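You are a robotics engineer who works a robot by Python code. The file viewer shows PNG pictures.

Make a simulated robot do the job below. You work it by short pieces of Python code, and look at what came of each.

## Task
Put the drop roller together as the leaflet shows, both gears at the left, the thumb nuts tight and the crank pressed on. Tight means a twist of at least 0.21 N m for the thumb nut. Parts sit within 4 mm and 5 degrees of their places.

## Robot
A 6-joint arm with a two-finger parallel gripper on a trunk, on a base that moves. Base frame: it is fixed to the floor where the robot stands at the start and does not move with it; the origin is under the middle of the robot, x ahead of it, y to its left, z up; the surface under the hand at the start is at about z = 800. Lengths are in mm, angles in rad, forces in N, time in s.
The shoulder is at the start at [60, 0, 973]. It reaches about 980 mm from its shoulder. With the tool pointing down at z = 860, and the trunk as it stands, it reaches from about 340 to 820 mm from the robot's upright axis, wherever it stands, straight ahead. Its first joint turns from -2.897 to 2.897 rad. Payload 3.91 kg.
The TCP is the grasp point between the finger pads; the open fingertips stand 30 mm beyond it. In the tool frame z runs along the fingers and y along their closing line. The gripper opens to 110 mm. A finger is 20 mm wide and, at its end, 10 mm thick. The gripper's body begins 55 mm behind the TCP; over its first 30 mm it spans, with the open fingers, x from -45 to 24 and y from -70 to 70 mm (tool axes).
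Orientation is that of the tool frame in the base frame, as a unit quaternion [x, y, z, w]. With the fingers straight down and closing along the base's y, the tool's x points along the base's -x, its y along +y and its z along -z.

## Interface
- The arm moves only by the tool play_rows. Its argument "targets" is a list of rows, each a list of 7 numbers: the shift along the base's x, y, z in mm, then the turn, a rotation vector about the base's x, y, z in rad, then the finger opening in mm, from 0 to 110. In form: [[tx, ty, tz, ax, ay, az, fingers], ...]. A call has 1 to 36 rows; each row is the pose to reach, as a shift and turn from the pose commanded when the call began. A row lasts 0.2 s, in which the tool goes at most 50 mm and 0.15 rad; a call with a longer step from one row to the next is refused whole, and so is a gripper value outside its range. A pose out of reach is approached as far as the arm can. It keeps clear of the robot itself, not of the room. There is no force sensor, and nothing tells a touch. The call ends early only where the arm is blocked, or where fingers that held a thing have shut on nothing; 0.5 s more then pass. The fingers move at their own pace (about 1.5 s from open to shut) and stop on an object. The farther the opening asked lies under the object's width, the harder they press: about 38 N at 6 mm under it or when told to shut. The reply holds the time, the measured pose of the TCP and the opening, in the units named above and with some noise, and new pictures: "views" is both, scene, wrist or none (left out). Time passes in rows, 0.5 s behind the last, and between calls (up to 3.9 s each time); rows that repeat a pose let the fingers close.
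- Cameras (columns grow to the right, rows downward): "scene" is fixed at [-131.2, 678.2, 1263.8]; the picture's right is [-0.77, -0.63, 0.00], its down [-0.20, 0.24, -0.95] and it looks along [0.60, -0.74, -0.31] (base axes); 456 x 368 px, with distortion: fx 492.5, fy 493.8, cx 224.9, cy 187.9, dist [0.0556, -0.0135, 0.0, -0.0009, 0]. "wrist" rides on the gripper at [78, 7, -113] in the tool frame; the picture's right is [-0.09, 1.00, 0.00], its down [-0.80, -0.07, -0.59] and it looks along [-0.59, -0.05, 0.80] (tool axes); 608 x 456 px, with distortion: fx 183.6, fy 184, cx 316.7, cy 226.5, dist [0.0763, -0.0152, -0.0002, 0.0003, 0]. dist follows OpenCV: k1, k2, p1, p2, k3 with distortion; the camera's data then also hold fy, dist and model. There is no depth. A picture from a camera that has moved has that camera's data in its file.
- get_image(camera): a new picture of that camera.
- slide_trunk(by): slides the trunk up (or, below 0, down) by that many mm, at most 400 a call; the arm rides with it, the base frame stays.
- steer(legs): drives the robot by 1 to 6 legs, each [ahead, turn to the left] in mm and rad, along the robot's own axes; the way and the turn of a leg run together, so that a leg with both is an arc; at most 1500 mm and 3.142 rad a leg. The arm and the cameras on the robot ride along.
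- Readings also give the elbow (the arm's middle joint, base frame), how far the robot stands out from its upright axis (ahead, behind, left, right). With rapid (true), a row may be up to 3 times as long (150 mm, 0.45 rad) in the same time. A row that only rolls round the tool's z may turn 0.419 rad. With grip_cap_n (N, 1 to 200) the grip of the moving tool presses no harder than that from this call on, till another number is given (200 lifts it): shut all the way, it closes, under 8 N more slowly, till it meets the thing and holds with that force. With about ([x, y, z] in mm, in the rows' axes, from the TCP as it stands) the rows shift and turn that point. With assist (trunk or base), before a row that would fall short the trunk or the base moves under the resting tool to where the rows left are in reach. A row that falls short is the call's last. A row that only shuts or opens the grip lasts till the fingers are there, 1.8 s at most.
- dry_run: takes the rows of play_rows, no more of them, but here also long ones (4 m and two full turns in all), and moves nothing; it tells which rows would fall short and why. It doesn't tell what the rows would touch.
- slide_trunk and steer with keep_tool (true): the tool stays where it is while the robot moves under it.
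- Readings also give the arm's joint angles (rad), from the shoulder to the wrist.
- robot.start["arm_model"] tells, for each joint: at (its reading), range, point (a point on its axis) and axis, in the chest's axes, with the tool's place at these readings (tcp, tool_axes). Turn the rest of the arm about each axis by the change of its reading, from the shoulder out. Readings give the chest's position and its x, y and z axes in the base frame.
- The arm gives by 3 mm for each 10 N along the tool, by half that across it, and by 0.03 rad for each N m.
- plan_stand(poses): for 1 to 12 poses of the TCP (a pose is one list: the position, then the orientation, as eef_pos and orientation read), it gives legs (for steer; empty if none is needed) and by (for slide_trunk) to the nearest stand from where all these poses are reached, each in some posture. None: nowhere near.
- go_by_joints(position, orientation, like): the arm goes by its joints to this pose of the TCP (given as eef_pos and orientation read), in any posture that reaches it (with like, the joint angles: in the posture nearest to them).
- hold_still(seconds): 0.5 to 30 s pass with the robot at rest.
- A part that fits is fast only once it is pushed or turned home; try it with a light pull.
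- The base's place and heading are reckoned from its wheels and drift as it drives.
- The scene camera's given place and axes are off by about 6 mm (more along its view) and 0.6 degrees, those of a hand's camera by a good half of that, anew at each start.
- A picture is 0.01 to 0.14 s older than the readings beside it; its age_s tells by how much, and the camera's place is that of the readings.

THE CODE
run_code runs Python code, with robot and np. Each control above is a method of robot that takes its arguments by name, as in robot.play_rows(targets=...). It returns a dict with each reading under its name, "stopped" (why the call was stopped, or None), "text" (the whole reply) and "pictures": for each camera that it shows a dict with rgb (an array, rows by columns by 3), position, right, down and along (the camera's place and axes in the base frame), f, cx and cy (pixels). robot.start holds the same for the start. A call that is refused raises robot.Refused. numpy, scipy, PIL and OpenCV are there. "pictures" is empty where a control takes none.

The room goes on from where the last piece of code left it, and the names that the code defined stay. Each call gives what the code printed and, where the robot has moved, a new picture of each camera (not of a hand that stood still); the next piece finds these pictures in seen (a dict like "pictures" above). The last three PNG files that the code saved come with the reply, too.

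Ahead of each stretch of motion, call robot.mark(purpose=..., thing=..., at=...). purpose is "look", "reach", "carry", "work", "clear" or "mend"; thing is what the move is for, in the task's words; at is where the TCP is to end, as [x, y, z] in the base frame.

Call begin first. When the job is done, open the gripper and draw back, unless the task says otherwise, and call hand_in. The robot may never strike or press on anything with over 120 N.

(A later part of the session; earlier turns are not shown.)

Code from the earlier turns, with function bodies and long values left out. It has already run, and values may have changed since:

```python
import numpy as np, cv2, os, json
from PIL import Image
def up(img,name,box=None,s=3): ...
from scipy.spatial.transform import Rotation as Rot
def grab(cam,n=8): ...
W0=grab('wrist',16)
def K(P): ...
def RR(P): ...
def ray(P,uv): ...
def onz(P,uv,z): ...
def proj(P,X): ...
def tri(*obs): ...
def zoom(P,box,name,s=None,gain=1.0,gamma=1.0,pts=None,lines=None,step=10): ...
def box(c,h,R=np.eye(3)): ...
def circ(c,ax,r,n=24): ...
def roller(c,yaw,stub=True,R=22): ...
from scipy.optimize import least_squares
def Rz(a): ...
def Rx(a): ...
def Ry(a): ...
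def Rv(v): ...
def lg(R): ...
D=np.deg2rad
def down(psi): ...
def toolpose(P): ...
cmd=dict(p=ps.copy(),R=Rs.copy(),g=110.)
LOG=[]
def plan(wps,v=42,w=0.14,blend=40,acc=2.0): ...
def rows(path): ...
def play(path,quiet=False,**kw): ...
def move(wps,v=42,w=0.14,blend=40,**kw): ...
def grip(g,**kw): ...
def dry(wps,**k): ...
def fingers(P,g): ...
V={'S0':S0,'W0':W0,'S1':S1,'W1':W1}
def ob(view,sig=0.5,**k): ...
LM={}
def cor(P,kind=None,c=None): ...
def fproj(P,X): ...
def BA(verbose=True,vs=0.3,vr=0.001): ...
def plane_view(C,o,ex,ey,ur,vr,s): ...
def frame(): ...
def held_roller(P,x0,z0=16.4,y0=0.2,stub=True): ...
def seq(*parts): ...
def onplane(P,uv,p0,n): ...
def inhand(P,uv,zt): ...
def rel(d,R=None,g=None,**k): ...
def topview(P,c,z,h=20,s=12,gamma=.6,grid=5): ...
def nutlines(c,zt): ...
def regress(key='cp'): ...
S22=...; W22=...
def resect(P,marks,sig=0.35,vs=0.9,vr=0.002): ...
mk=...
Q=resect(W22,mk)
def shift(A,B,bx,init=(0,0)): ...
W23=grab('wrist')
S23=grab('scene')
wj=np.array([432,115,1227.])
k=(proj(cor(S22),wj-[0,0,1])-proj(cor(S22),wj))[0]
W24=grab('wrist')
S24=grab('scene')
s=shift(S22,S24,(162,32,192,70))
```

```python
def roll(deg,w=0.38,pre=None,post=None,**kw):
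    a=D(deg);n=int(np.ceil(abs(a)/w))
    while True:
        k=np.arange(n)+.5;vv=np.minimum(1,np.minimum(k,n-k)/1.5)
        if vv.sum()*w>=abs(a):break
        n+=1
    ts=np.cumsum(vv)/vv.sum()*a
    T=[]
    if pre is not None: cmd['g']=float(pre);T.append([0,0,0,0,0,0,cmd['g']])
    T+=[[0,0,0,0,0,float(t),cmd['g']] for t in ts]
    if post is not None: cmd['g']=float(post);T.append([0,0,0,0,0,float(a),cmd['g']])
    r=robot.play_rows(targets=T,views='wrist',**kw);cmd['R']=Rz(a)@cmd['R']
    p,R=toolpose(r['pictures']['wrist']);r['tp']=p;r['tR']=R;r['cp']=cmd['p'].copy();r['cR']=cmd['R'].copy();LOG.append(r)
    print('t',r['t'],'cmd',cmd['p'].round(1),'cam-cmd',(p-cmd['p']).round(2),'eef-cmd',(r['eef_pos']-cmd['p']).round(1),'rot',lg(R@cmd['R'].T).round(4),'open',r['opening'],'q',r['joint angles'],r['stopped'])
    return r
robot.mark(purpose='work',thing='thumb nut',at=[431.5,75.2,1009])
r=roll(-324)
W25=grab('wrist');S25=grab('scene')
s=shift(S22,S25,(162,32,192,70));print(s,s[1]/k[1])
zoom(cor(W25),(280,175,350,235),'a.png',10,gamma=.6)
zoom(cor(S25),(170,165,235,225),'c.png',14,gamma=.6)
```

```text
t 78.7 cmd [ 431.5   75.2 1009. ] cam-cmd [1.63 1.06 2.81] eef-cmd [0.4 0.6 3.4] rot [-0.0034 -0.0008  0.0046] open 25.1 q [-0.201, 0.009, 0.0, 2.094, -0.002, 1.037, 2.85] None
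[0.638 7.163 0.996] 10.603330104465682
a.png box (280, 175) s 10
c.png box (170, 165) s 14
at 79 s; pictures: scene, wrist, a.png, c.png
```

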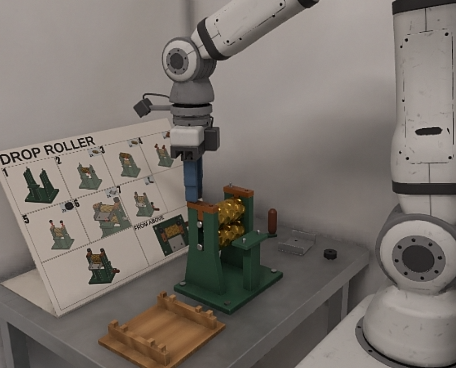

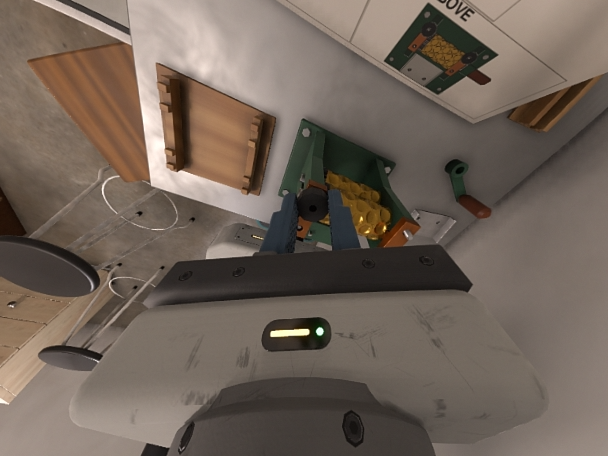

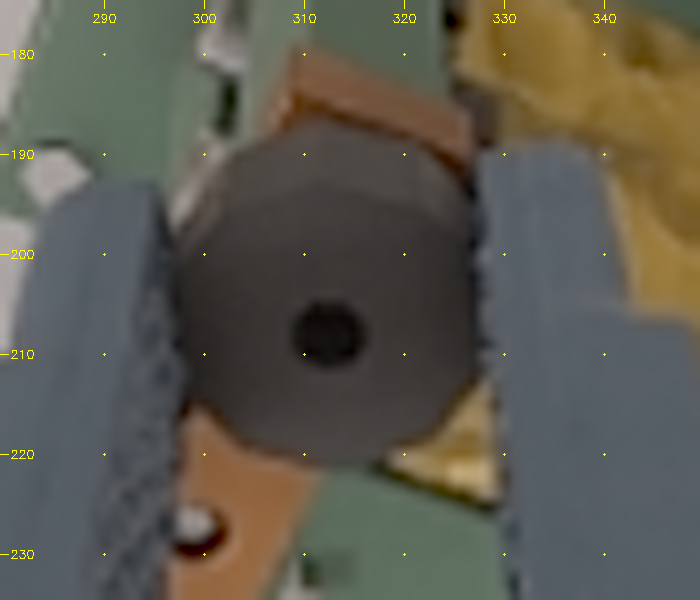

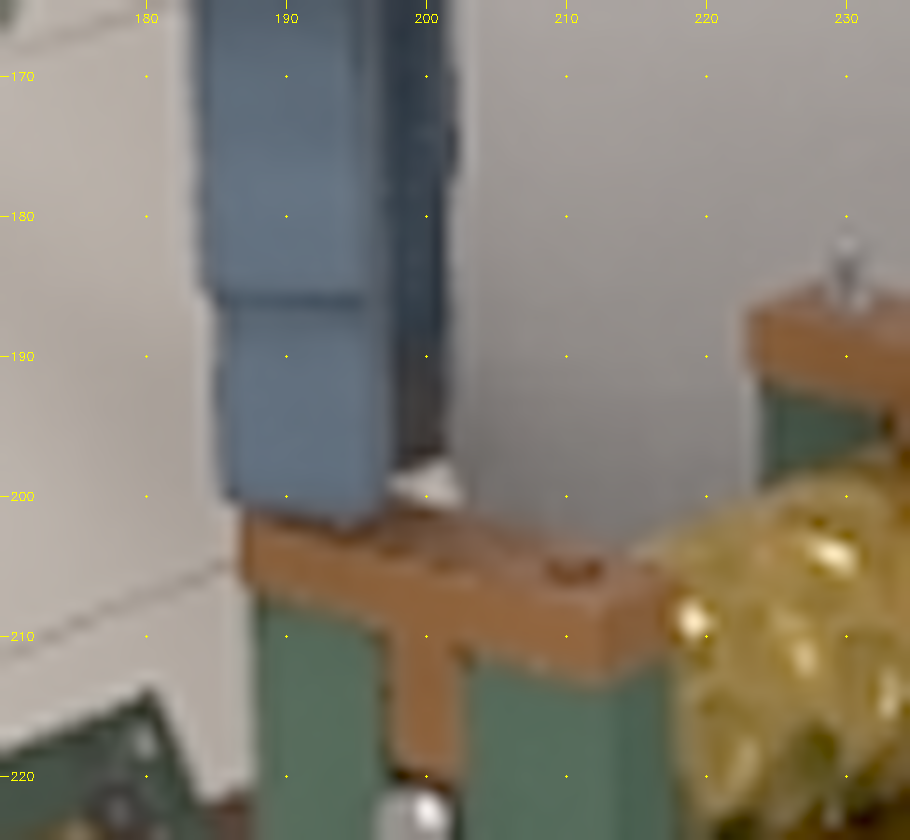

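```python
def stroke(ref,bx,k,tag):
    r=roll(324,pre=36,w=0.41)
    Wa=grab('wrist',4);Sa=grab('scene',6)
    r=roll(-324,pre=0)
    Wb=grab('wrist',4);Sb=grab('scene',6)
    print(tag,'free',shift(ref,Sa,bx)[1]/k,'after turn',shift(ref,Sb,bx)[1]/k)
    return Wa,Sa,Wb,Sb,r
def strip(items,name,s=8,gamma=.6):
    ims=[cv2.resize(P['rgbf'][b[1]:b[3],b[0]:b[2]],None,fx=s,fy=s,interpolation=cv2.INTER_CUBIC) for P,b in items]
    Image.fromarray((255*np.clip(np.hstack(ims)/255,0,1)**gamma).astype(np.uint8)).save(name)
st2=stroke(S22,(162,32,192,70),k[1],'2')
strip([(st2[0],(280,175,350,235)),(st2[2],(280,175,350,235))],'a.png',9)
strip([(S24,(175,175,220,215)),(st2[1],(175,175,220,215))],'b.png',14)
```

```text
t 83.1 cmd [ 431.5   75.2 1009. ] cam-cmd [-0.16 -0.06  0.68] eef-cmd [0.  0.1 0.9] rot [-0.002   0.0058  0.0059] open 36.5 q [-0.201, 0.012, 0.0, 2.098, 0.0, 1.035, -2.806] None
t 87.7 cmd [ 431.5   75.2 1009. ] cam-cmd [ 0.44 -0.15  0.21] eef-cmd [-0.1 -0.5 -0.2] rot [-0.0051 -0.0002  0.0006] open 26.0 q [-0.202, 0.012, 0.0, 2.101, -0.005, 1.028, 2.859] None
2 free 13.035449518347729 after turn 14.265571997310593
at 88 s; pictures: scene, wrist, a.png, b.png
```

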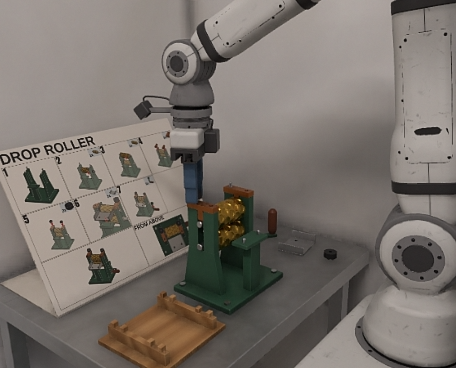

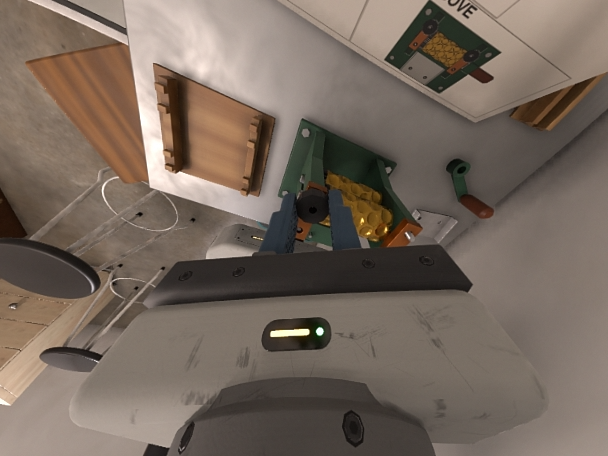

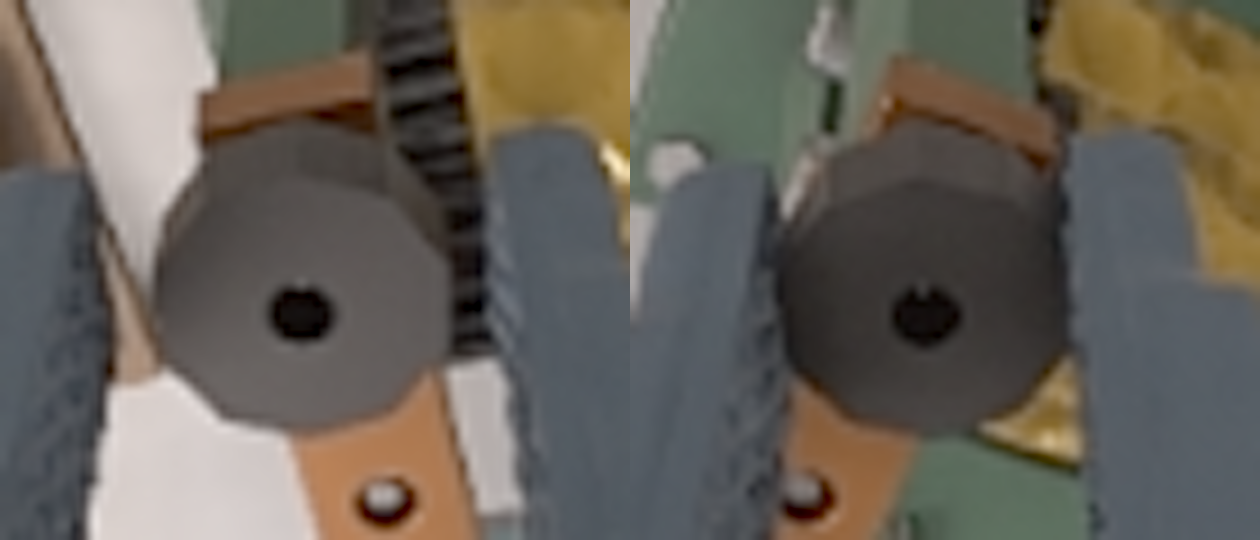

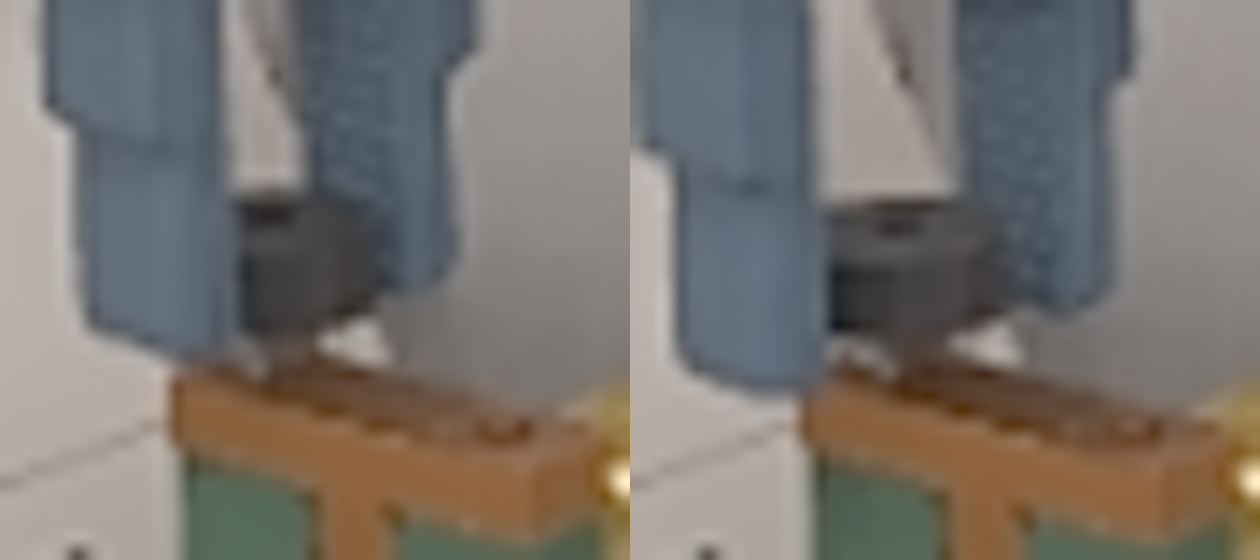

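```python
st3=stroke(S22,(162,32,192,70),k[1],'3')
strip([(st3[0],(280,175,350,235)),(st3[2],(280,175,350,235))],'a.png',9)
strip([(st2[1],(175,175,220,215)),(st3[1],(175,175,220,215))],'b.png',14)
```

```text
t 91.8 cmd [ 431.5   75.2 1009. ] cam-cmd [2.3  1.3  0.24] eef-cmd [ 1.   0.6 -0.5] rot [-0.0044  0.002   0.0043] open 36.0 q [-0.204, 0.014, 0.0, 2.1, -0.005, 1.031, -2.8] None
t 97.0 cmd [ 431.5   75.2 1009. ] cam-cmd [ 1.54  0.61 -0.94] eef-cmd [ 0.1 -0.9 -1.2] rot [-0.0017 -0.0022 -0.0004] open 26.8 q [-0.199, 0.01, 0.0, 2.105, 0.0, 1.026, 2.854] None
3 free 13.975434806123202 after turn 14.580874148958111
at 97 s; pictures: scene, wrist, a.png, b.png
```

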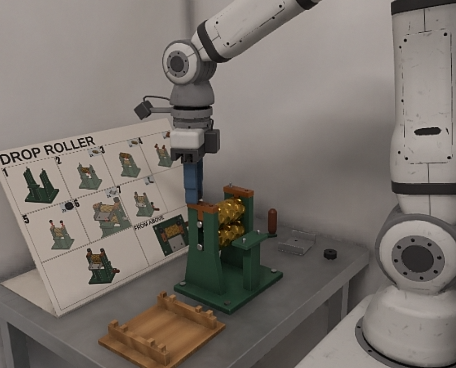

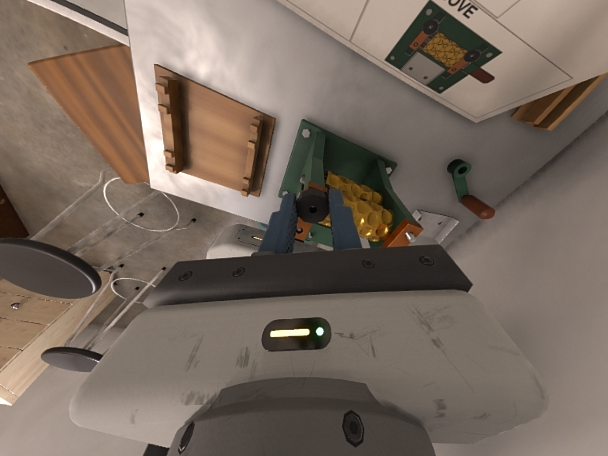

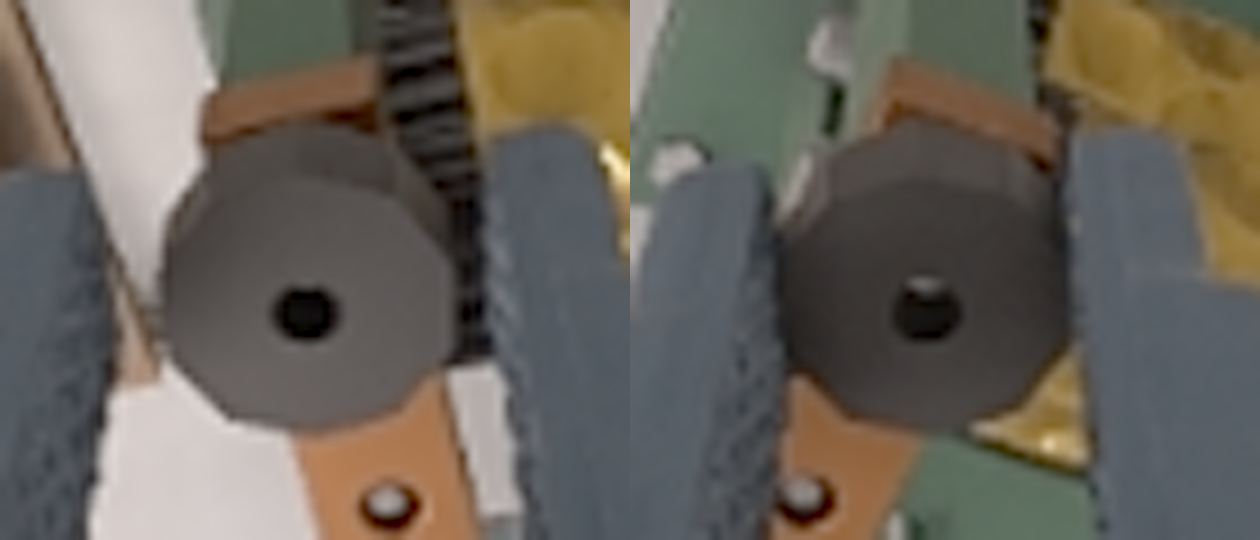

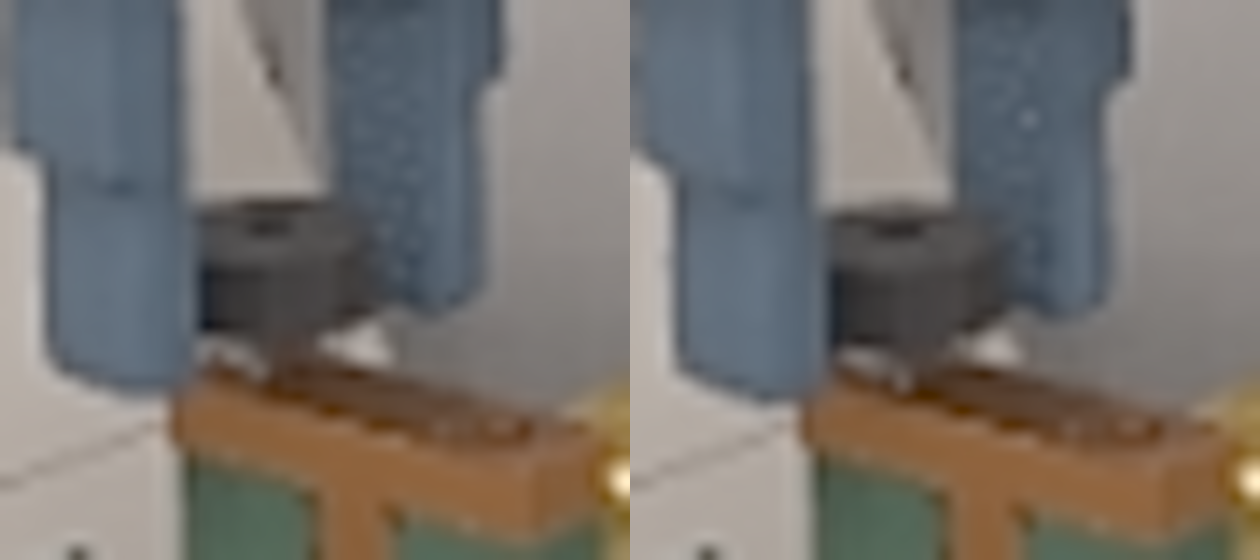

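```python
from scipy.ndimage import map_coordinates
def dark_centroid(P,c,h=(3,2)):
    g=P['rgbf'].mean(2);c=np.array(c,float)
    for it in range(6):
        U,Vv=np.meshgrid(c[0]+np.linspace(-h[0],h[0],31),c[1]+np.linspace(-h[1],h[1],31))
        a=map_coordinates(g,[Vv,U],order=3);w=np.clip((np.median(a)+a.min())/2-a,0,None);c=np.array([(U*w).sum(),(Vv*w).sum()])/w.sum()
    return c
for P,v in[(S22,185),(S24,189.8),(st2[1],190.5),(st3[1],191)]:
    c=dark_centroid(P,(193.7,v),(2,1.3));g=P['rgbf'].mean(2)
    col=g[int(v)-6:int(v)+1,193:196].mean(1)
    print(c.round(2),onplane(cor(P),c,LM['studL'],np.array([.68,-.73,0])).round(1),col.round(0))
def nutview(P,zt=18):
    p,R=toolpose(P);c=dark_centroid(P,(312.7,209.3),(6,6));X,t=inhand(P,c,zt);print(c.round(2),t.round(2))
    a=plane_view(cor(P),X,R[:,1],R[:,0],(-17,17),(-17,17),10)
    return (255*np.clip(a/110,0,1)**.7).astype(np.uint8)
Image.fromarray(np.vstack([np.hstack([nutview(P) for P in(W24,st2[0],st3[0])]),np.hstack([nutview(P) for P in(W25,st2[2],st3[2])])])).save('a.png')
strip([(S24,(183,183,207,209)),(st2[1],(183,183,207,209)),(st3[1],(183,183,207,209))],'b.png',18)
```

```text
[193.62 185.05] [ 431.9   75.3 1003. ] [ 73.  75.  85. 103.  30.  28.  18.]
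[193.68 189.92] [432.   75.4 994. ] [104. 110. 111. 112. 118.  65.  26.]
[193.51 190.64] [432.2  75.6 992.7] [111. 112. 112. 115. 111.  31.  26.]
[193.8  190.91] [431.9  75.3 992.2] [113. 114. 114. 115.  70.  34.  16.]
[312.38 207.92] [ 0.27  0.05 18.  ]
[312.98 209.48] [-1.24  0.39 18.  ]
[313.53 209.42] [-1.23  0.84 18.  ]
[312.44 207.97] [ 0.22  0.1  18.  ]
[312.39 209.78] [-1.49 -0.13 18.  ]
[312.59 209.7 ] [-1.42  0.05 18.  ]
at 97 s; pictures: a.png, b.png
```

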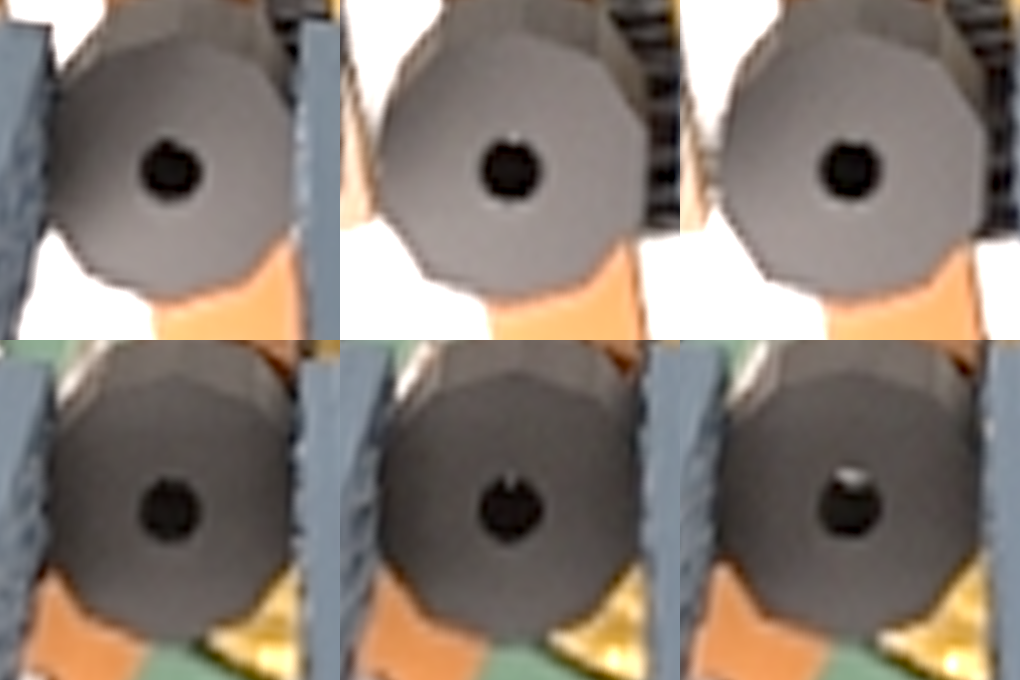

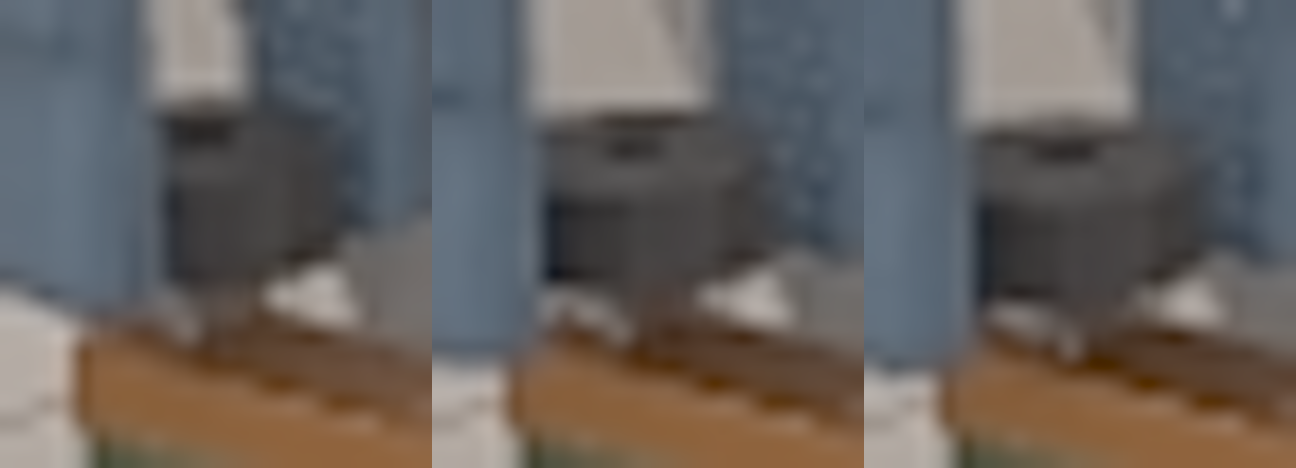

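```python
st4=stroke(S22,(162,32,192,70),k[1],'4')
st5=stroke(S22,(162,32,192,70),k[1],'5')
def nutz(P,stud,z0):
    c=dark_centroid(P,proj(cor(P),[*LM[stud][:2],z0])[0],(2,1.3));return onplane(cor(P),c,LM[stud],np.array([.68,-.73,0])).round(1)
print(nutz(st4[1],'studL',991),nutz(st5[1],'studL',990.3))
Image.fromarray(np.vstack([np.hstack([nutview(s[0]) for s in(st3,st4,st5)]),np.hstack([nutview(s[2]) for s in(st3,st4,st5)])])).save('a.png')
strip([(s[1],(183,183,207,209)) for s in(st3,st4,st5)],'b.png',18)
```

```text
t 101.7 cmd [ 431.5   75.2 1009. ] cam-cmd [0.39 0.11 1.53] eef-cmd [0.4 0.8 1.6] rot [-0.0017  0.0011 -0.001 ] open 35.8 q [-0.201, 0.01, 0.0, 2.1, -0.002, 1.03, -2.8] None
t 106.4 cmd [ 431.5   75.2 1009. ] cam-cmd [1.01 1.36 0.94] eef-cmd [-0.1 -0.3  0.7] rot [-0.0022 -0.0028 -0.0033] open 26.8 q [-0.199, 0.01, 0.0, 2.103, -0.002, 1.026, 2.857] None
4 free 12.909624716047075 after turn 14.065732605421319
t 110.5 cmd [ 431.5   75.2 1009. ] cam-cmd [ 0.52 -0.17 -0.52] eef-cmd [-0.7  0.1  1.2] rot [-0.0016  0.0019  0.0041] open 36.1 q [-0.201, 0.012, 0.0, 2.101, -0.002, 1.03, -2.803] None
t 115.5 cmd [ 431.5   75.2 1009. ] cam-cmd [3.05 0.49 0.78] eef-cmd [-0.4  0.   0.5] rot [ 0.001  -0.0009  0.0084] open 27.2 q [-0.199, 0.01, 0.0, 2.1, 0.002, 1.03, 2.843] None
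5 free 13.833326794113052 after turn 12.853373627959725
[432.3  75.7 990.4] [432.2  75.5 990.1]
[313.53 209.42] [-1.23  0.84 18.  ]
[312.92 208.45] [-0.26  0.44 18.  ]
[312.75 207.72] [ 0.44  0.37 18.  ]
[312.59 209.7 ] [-1.42  0.05 18.  ]
[312.42 208.69] [-4.6e-01  1.0e-02  1.8e+01]
[312.67 208.33] [-0.13  0.25 18.  ]
at 116 s; pictures: scene, wrist, a.png, b.png
```

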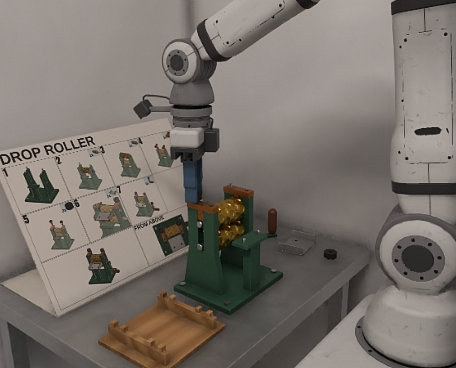

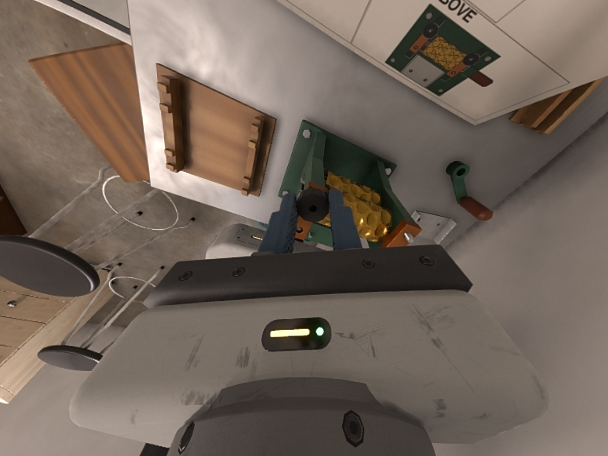

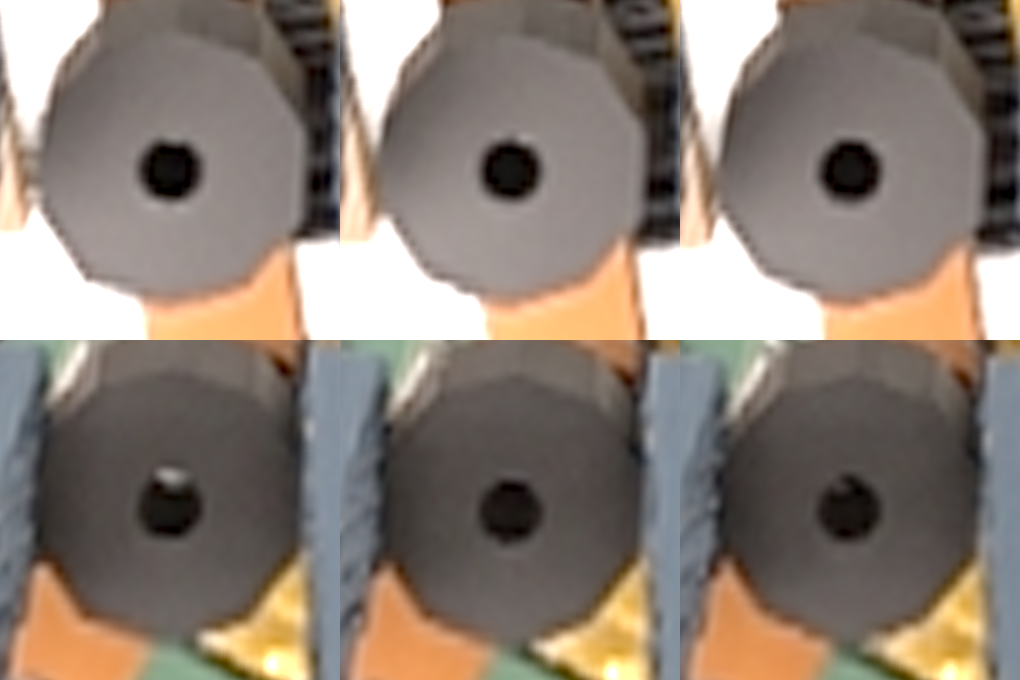

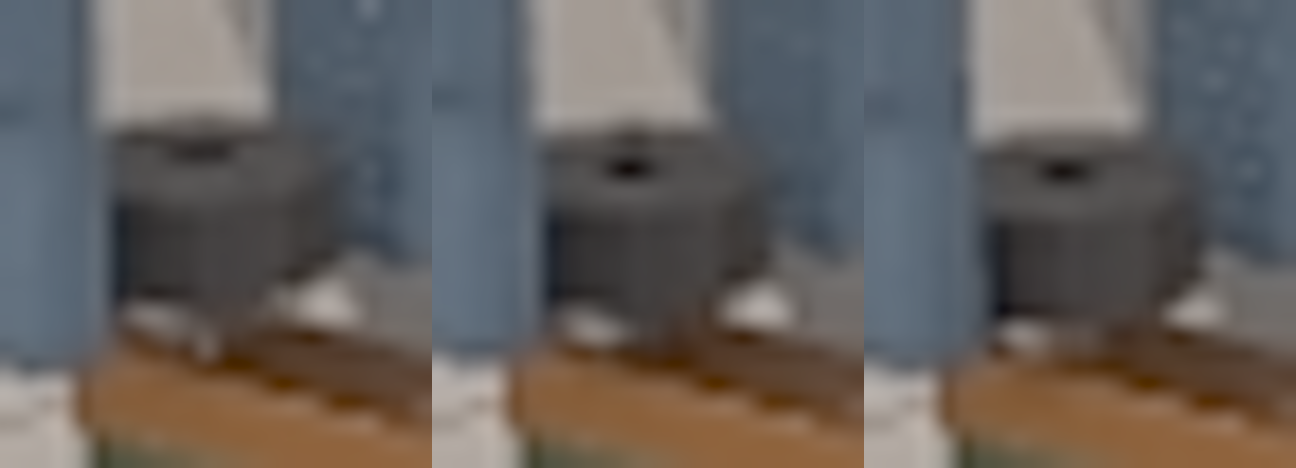

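```python
def polyang(P,zt=18.5,c0=(312.7,208.5)):
    p,R=toolpose(P);c=dark_centroid(P,c0,(6,6));X,t=inhand(P,c,zt);C=cor(P)
    g=[np.log(P['rgbf'][:,:,i]+8) for i in range(3)]
    th=np.r_[np.linspace(D(130),D(230),50)]
    def sc(x,rr):
        a,s,dx,dy=x;ph=(th-a+np.pi/10)%(np.pi/5)-np.pi/10;rad=s/np.cos(ph)
        v=[]
        for d in(-rr,rr):
            Q=X+np.outer((rad+d)*np.cos(th)+dx,R[:,0])+np.outer((rad+d)*np.sin(th)+dy,R[:,1]);q=fproj(C,Q)
            v.append(np.array([map_coordinates(gg,[q[:,1],q[:,0]],order=1) for gg in g]))
        return np.sqrt(np.linalg.norm(v[1]-v[0],axis=0)).mean()
    A=np.arange(-18,18,1.);best=[max(sc((D(a+90),s,dx,dy),0.35) for s in(13.0,13.2,13.4) for dx in(-.4,-.2,0,.2,.4) for dy in(-.2,0,.2)) for a in A]
    return A[int(np.argmax(best))],round(float(np.max(best)-np.min(best)),3)
for nm,P in[('24',W24),('25',W25)]+[(f'{i+2}{j}',s[j]) for i,s in enumerate((st2,st3,st4,st5)) for j in(0,2)]: print(nm,polyang(P))
for P in(W25,st2[2],st3[2],st4[2],st5[2]): print(shift(W24,P,(272,222,294,250)),shift(W24,P,(332,218,350,247)))
for r in LOG[-11:]: print(r['t'],r['opening'],r['joint angles'],lg(Rot.from_quat(r['orientation']).as_matrix()@r['cR'].T).round(4))
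```

```text
24 (np.float64(2.0), 0.082)
25 (np.float64(1.0), 0.078)
20 (np.float64(2.0), 0.054)
22 (np.float64(2.0), 0.058)
30 (np.float64(2.0), 0.053)
32 (np.float64(2.0), 0.081)
40 (np.float64(1.0), 0.044)
42 (np.float64(3.0), 0.067)
50 (np.float64(4.0), 0.08)
52 (np.float64(5.0), 0.062)
[-0.252  0.516  0.959] [ 82.519 168.489   0.955]
[-0.819  0.722  0.961] [ 82.357 168.567   0.954]
[-1.914  1.428  0.948] [ 82.123 168.408   0.955]
[-2.033  1.203  0.945] [ 82.264 168.355   0.955]
[-1.963  1.3    0.963] [  4.009 130.086   0.955]
74.2 25.1 [-0.199, 0.009, 0.0, 2.093, -0.002, 1.044, -2.801] [ 0.      0.     -0.0026]
74.9 25.1 [-0.199, 0.01, 0.0, 2.091, 0.0, 1.044, -2.801] [ 0.0021  0.0019 -0.0004]
78.7 25.1 [-0.201, 0.009, 0.0, 2.094, -0.002, 1.037, 2.85] [-0.0019 -0.0005  0.0061]
83.1 36.5 [-0.201, 0.012, 0.0, 2.098, 0.0, 1.035, -2.806] [-0.0017  0.0041  0.0036]
87.7 26.0 [-0.202, 0.012, 0.0, 2.101, -0.005, 1.028, 2.859] [-0.0044  0.001  -0.0016]
91.8 36.0 [-0.204, 0.014, 0.0, 2.1, -0.005, 1.031, -2.8] [-0.0058  0.0024  0.0036]
97.0 26.8 [-0.199, 0.01, 0.0, 2.105, 0.0, 1.026, 2.854] [ 0.0019  0.0005 -0.0016]
101.7 35.8 [-0.201, 0.01, 0.0, 2.1, -0.002, 1.03, -2.8] [-0.0021 -0.0019 -0.0024]
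106.4 26.8 [-0.199, 0.01, 0.0, 2.103, -0.002, 1.026, 2.857] [-0.0015 -0.0024 -0.0041]
110.5 36.1 [-0.201, 0.012, 0.0, 2.101, -0.002, 1.03, -2.803] [-0.0019  0.0021  0.0016]
115.5 27.2 [-0.199, 0.01, 0.0, 2.1, 0.002, 1.03, 2.843] [ 0.0005 -0.0019  0.0085]
at 116 s; pictures: none, as the robot has not moved
```

```python
r=roll(324,pre=36,w=0.41)
Wa=grab('wrist',6);Sa=grab('scene',8)
r=roll(-54,pre=0)
Wb=grab('wrist',6);Sb=grab('scene',8)
print(polyang(Wa),polyang(Wb),nutz(Sa,'studL',989.5))
Image.fromarray(np.hstack([nutview(P) for P in(st5[0],Wa,Wb)])).save('a.png')
strip([(s,(183,183,207,209)) for s in(st4[1],st5[1],Sa)],'b.png',18)
```

```text
t 119.9 cmd [ 431.5   75.2 1009. ] cam-cmd [0.77 0.6  0.42] eef-cmd [-0.8  0.5  0.8] rot [-0.0027 -0.      0.0016] open 36.0 q [-0.202, 0.01, 0.0, 2.098, -0.003, 1.031, -2.8] None
t 122.3 cmd [ 431.5   75.2 1009. ] cam-cmd [ 0.36 -0.77  1.23] eef-cmd [-0.3  0.7  1.6] rot [0.0022 0.0031 0.0104] open 26.7 q [-0.199, 0.01, 0.0, 2.1, 0.002, 1.033, -1.871] None
(np.float64(3.0), 0.044) (np.float64(-15.0), 0.071) [431.9  75.3 989.5]
[312.75 207.72] [ 0.44  0.37 18.  ]
[313.33 207.49] [ 0.61  0.87 18.  ]
[312.41 207.2 ] [ 0.95  0.15 18.  ]
at 122 s; pictures: scene, wrist, a.png, b.png
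```

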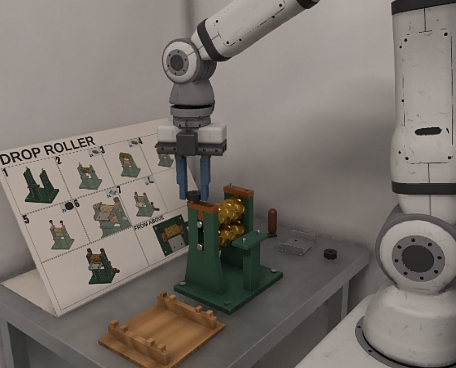

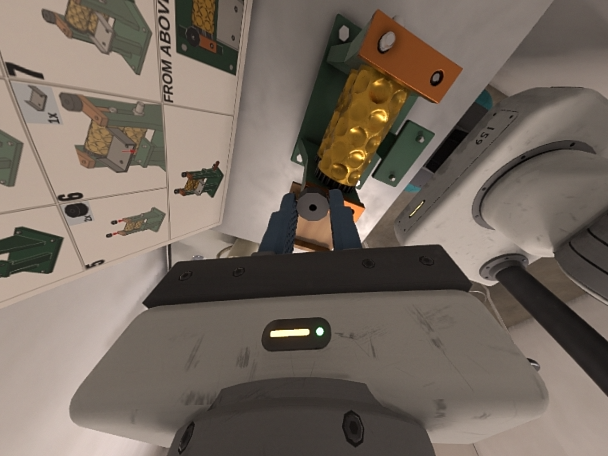

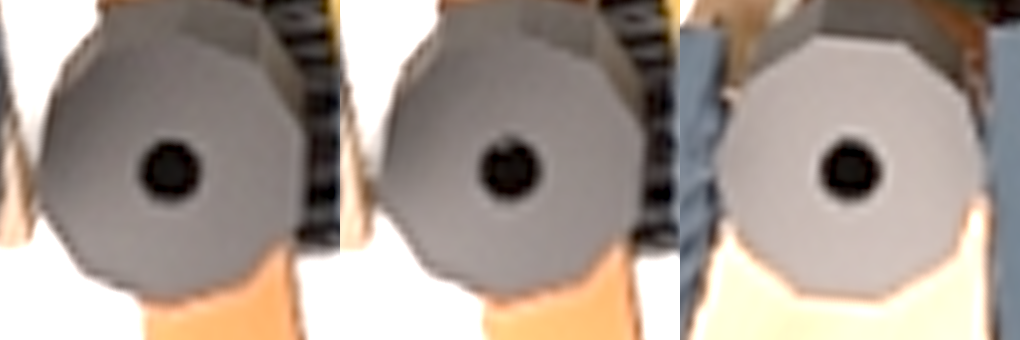

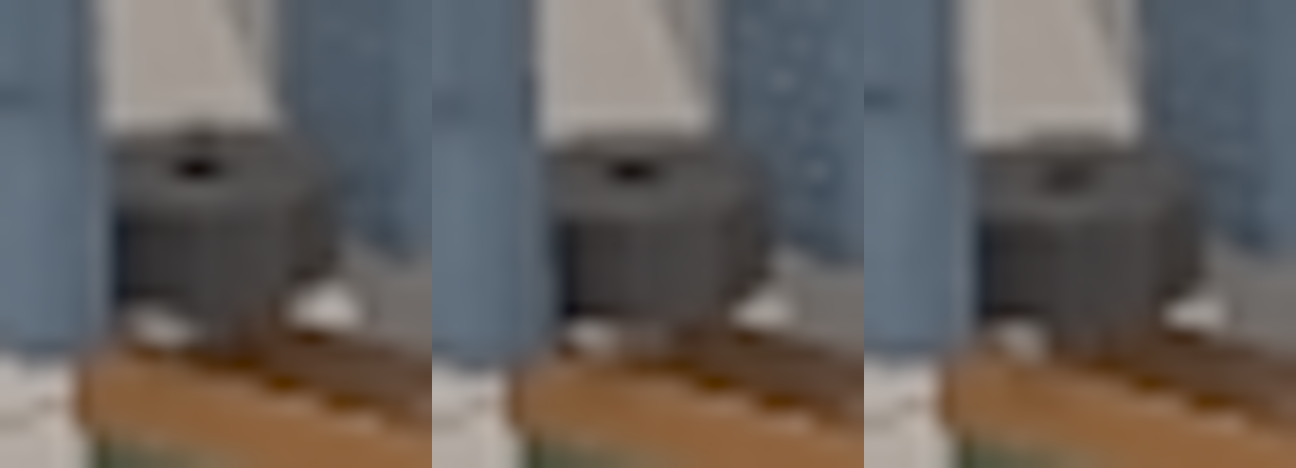

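```python
r=roll(-30,w=0.12,grip_cap_n=200)
Wc=grab('wrist',8)
robot.mark(purpose='clear',thing='thumb nut',at=[431.5,75.2,1040])
r=grip(40)
Wd=grab('wrist',8);Sd=grab('scene',8)
def relpose(A,B):
    """small turn of the hand between two wrist pictures, from far background"""
    g=lambda P:np.clip(P['rgbf'].mean(2),0,255).astype(np.uint8)
    m=np.zeros((456,608),np.uint8);m[5:240,5:600]=255;m[170:,215:410]=0
    p=cv2.goodFeaturesToTrack(g(A),300,0.01,5,mask=m);q,st,_=cv2.calcOpticalFlowPyrLK(g(A),g(B),p,None,winSize=(15,15))
    p=p[st[:,0]==1,0];q=q[st[:,0]==1,0];C=cor(A);X=[]
    for u in p:
        o,d=ray(C,u);t=(800-o[2])/d[2] if d[2]<-.1 else 600
        nl=np.array([-.866,0,.5])
        if d@nl<0: t=min(t,((LM['leafBR']-o)@nl)/(d@nl))
        X.append(o+d*t)
    X=np.array(X);tp,_=toolpose(A)
    f=lambda x:np.r_[(fproj(C,(X-tp-x[:3])@Rv(x[3:])+tp)-q).ravel(),x[:3]*.2]
    s=least_squares(f,np.zeros(6),loss='soft_l1',f_scale=.2,x_scale=[1,1,1,.003,.003,.003]);return s.x.round(4)
print(polyang(Wc),'spring back',relpose(Wc,Wd),nutz(Sd,'studL',989.5))
Image.fromarray(np.hstack([nutview(P) for P in(Wb,Wc,Wd)])).save('a.png')
zoom(Sd,(170,165,235,225),'c.png',14,gamma=.6)
```

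```text
t 123.9 cmd [ 431.5   75.2 1009. ] cam-cmd [ 0.54 -1.75  0.13] eef-cmd [-0.3  0.9  1.5] rot [-0.0018  0.0001  0.0198] open 25.3 q [-0.199, 0.01, 0.0, 2.1, 0.0, 1.031, -1.356] None
t 124.7 cmd [ 431.5   75.2 1009. ] cam-cmd [-0.01 -1.19  1.57] eef-cmd [-0.2  1.   1.3] rot [0.     0.0002 0.0036] open 40.1 q [-0.199, 0.01, 0.0, 2.1, 0.0, 1.031, -1.337] trunk [-398.0, 212.0]
(np.float64(-2.0), 0.063) spring back [-0.3409  0.1896 -0.0276 -0.0005 -0.0005 -0.0203] [431.9  75.3 989.6]
[312.41 207.2 ] [ 0.95  0.15 18.  ]
[312.41 207.15] [ 1.    0.15 18.  ]
[312.42 207.08] [ 1.05  0.17 18.  ]
c.png box (170, 165) s 14
at 125 s; pictures: scene, wrist, a.png, c.png
```

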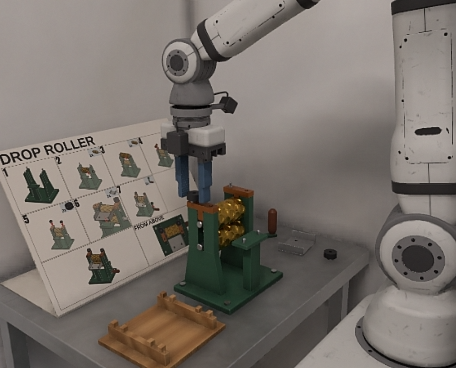

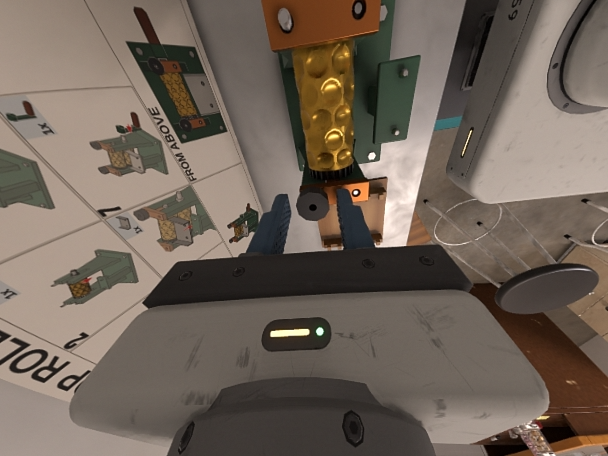

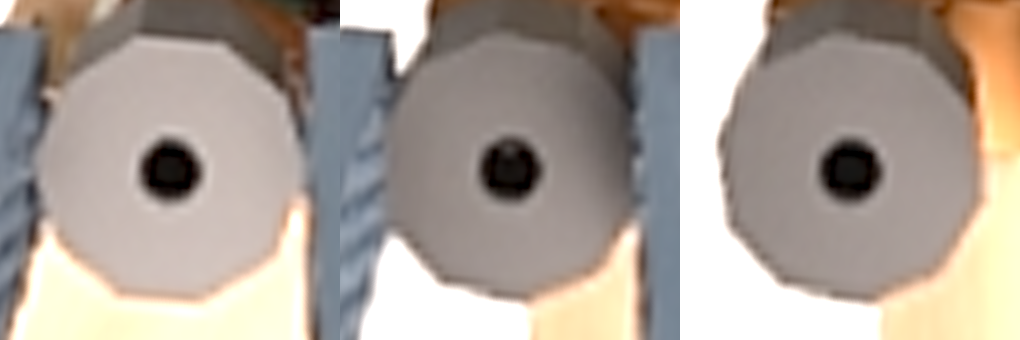

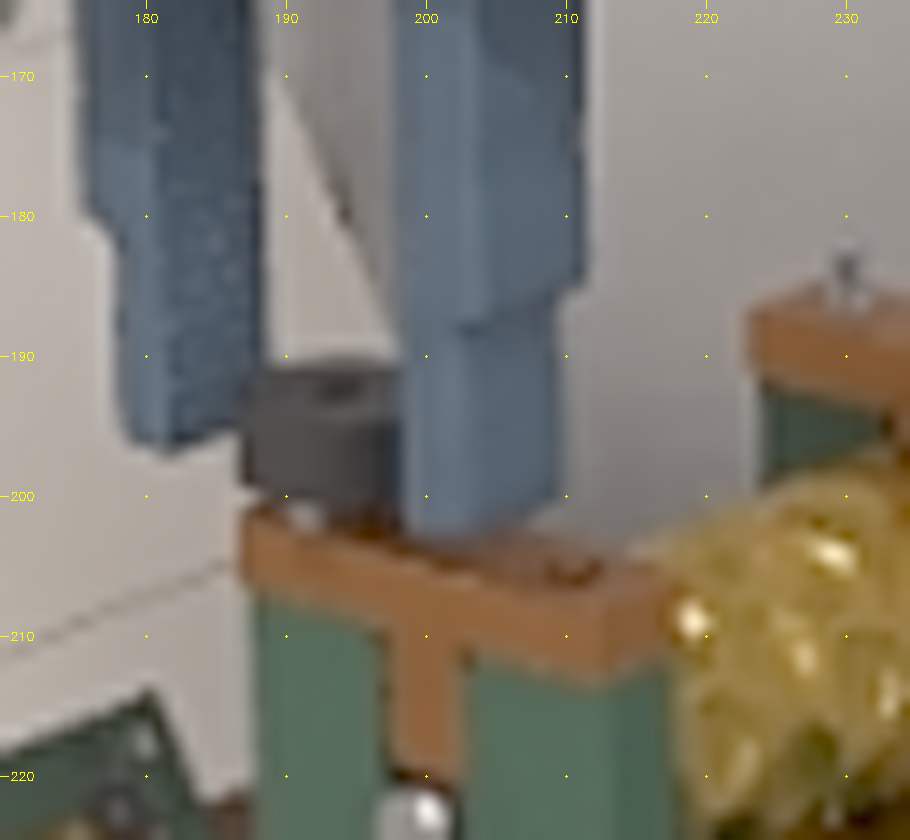

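```python
n2=LM['nut2']
Image.fromarray(np.hstack([topview(P,n2,n2[2]) for P in(W0,W22)])).save('b.png')
wpA=[((431.5,75.2,1040),None,None)]
wpB=[((330,-120,1035),down(45),42),((294.6,-191.8,900),None,None)]
path=seq(wpA,dict(wps=wpB,blend=60),dict(wps=[((294.6,-191.8,833.5),None,None)],v=18))
txt=robot.dry_run(targets=rows(path))['text'];print(txt)
if txt.startswith('every row'):
    r=play(seq(wpA))
    robot.mark(purpose='reach',thing='second thumb nut',at=[294.6,-191.8,833.5])
    r=play(seq(dict(wps=wpB,blend=60),dict(wps=[((294.6,-191.8,833.5),None,None)],v=18)))
    W30=grab('wrist');S30=grab('scene');V['W30']=W30
    Image.fromarray(cv2.resize(nutview(W30,19),None,fx=2,fy=2)).save('a.png');print(polyang(W30))
```

```text
every row is in reach
t 125.7 cmd [ 431.5   75.2 1040. ] cam-cmd [ 1.24 -1.86  1.43] eef-cmd [ 0.4 -0.8  0.7] rot [-0.0005  0.0004  0.0028] open 40.1 q [-0.197, -0.021, 0.0, 2.042, 0.0, 1.119, -1.339] trunk [-398.0, 212.0]
t 129.8 cmd [ 294.6 -191.8  833.5] cam-cmd [ 0.08 -2.1   0.39] eef-cmd [ 0.1 -0.9  0.5] rot [ 0.0026 -0.0031 -0.0011] open 43.3 q [0.691, 0.19, 0.0, 2.517, 0.007, 0.435, -1.48] trunk [-398.0, 212.0]
[312.87 208.97] [-1.36  0.26 19.  ]
(np.float64(1.0), 0.071)
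at 130 s; pictures: scene, wrist, b.png, a.png
```

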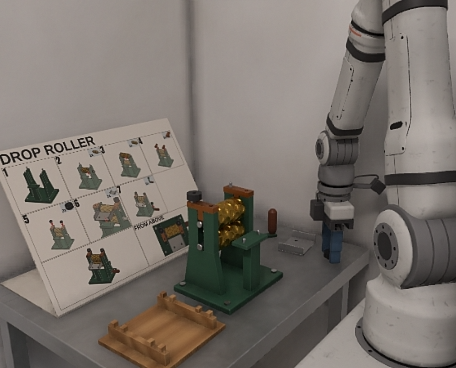

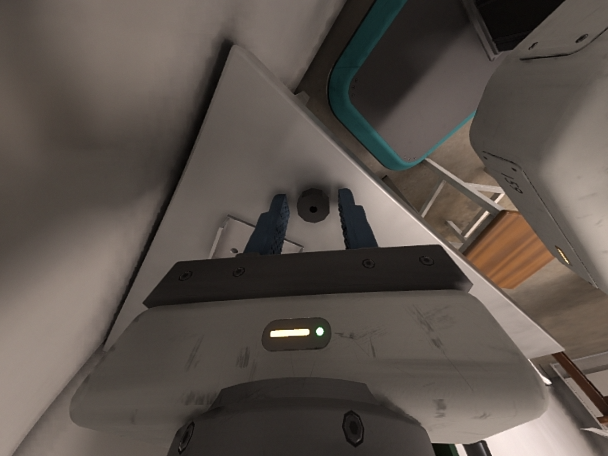

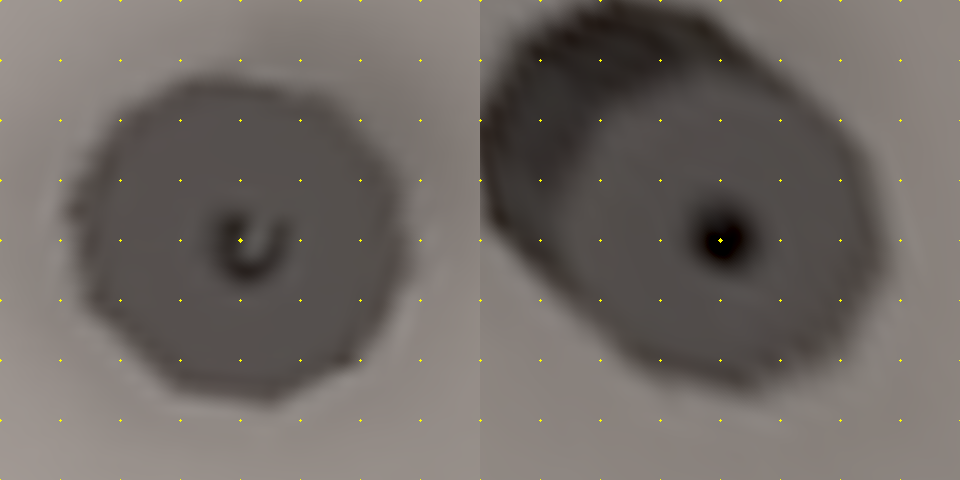

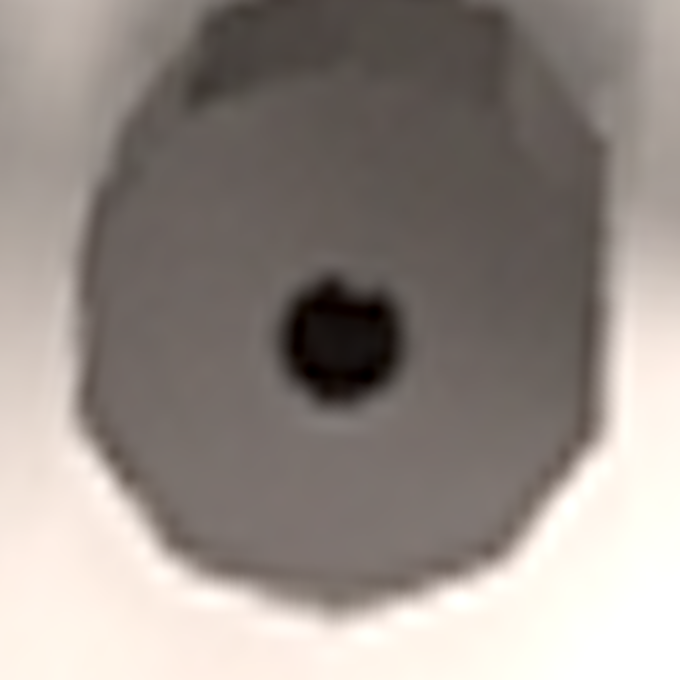

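```python
r=grip(0)
if 24<r['opening']<29:
    robot.mark(purpose='carry',thing='second thumb nut',at=[431.4,-29,1010])
    r=play(seq(dict(wps=[((294.6,-191.8,880),None,None),((320,-150,1000),down(65),None),((400,-70,1050),down(122),None),((431.4,-29.1,1045),down(153),None),((431.4,-29.1,1021),down(157),None)],blend=40)))
    W31=grab('wrist');S31=grab('scene');V['W31']=W31
    zoom(cor(W31),(190,115,370,255),'b.png',7,gamma=.6,pts=[LM[k] for k in['pinL','pinR','boltBR','boltBL','tpinL','tpinR']])
    zoom(cor(S31),(205,150,265,205),'c.png',14,gamma=.6)
```

```text
t 130.5 cmd [ 294.6 -191.8  833.5] cam-cmd [ 0.2  -2.03 -0.11] eef-cmd [ 0.2 -0.9  0.1] rot [ 0.0023 -0.0033 -0.0011] open 26.8 q [0.691, 0.192, 0.0, 2.517, 0.007, 0.433, -1.478] trunk [-398.0, 212.0]
t 134.6 cmd [ 431.4  -29.1 1021. ] cam-cmd [ 3.18 -1.64  1.62] eef-cmd [ 1.1 -0.7  1.9] rot [ 0.0028 -0.0053  0.0017] open 26.8 q [0.082, -0.017, 0.0, 2.094, 0.005, 1.061, -2.826] trunk [-398.0, 212.0]
b.png box (190, 115) s 7
c.png box (205, 150) s 14
at 135 s; pictures: scene, wrist, b.png, c.png
```

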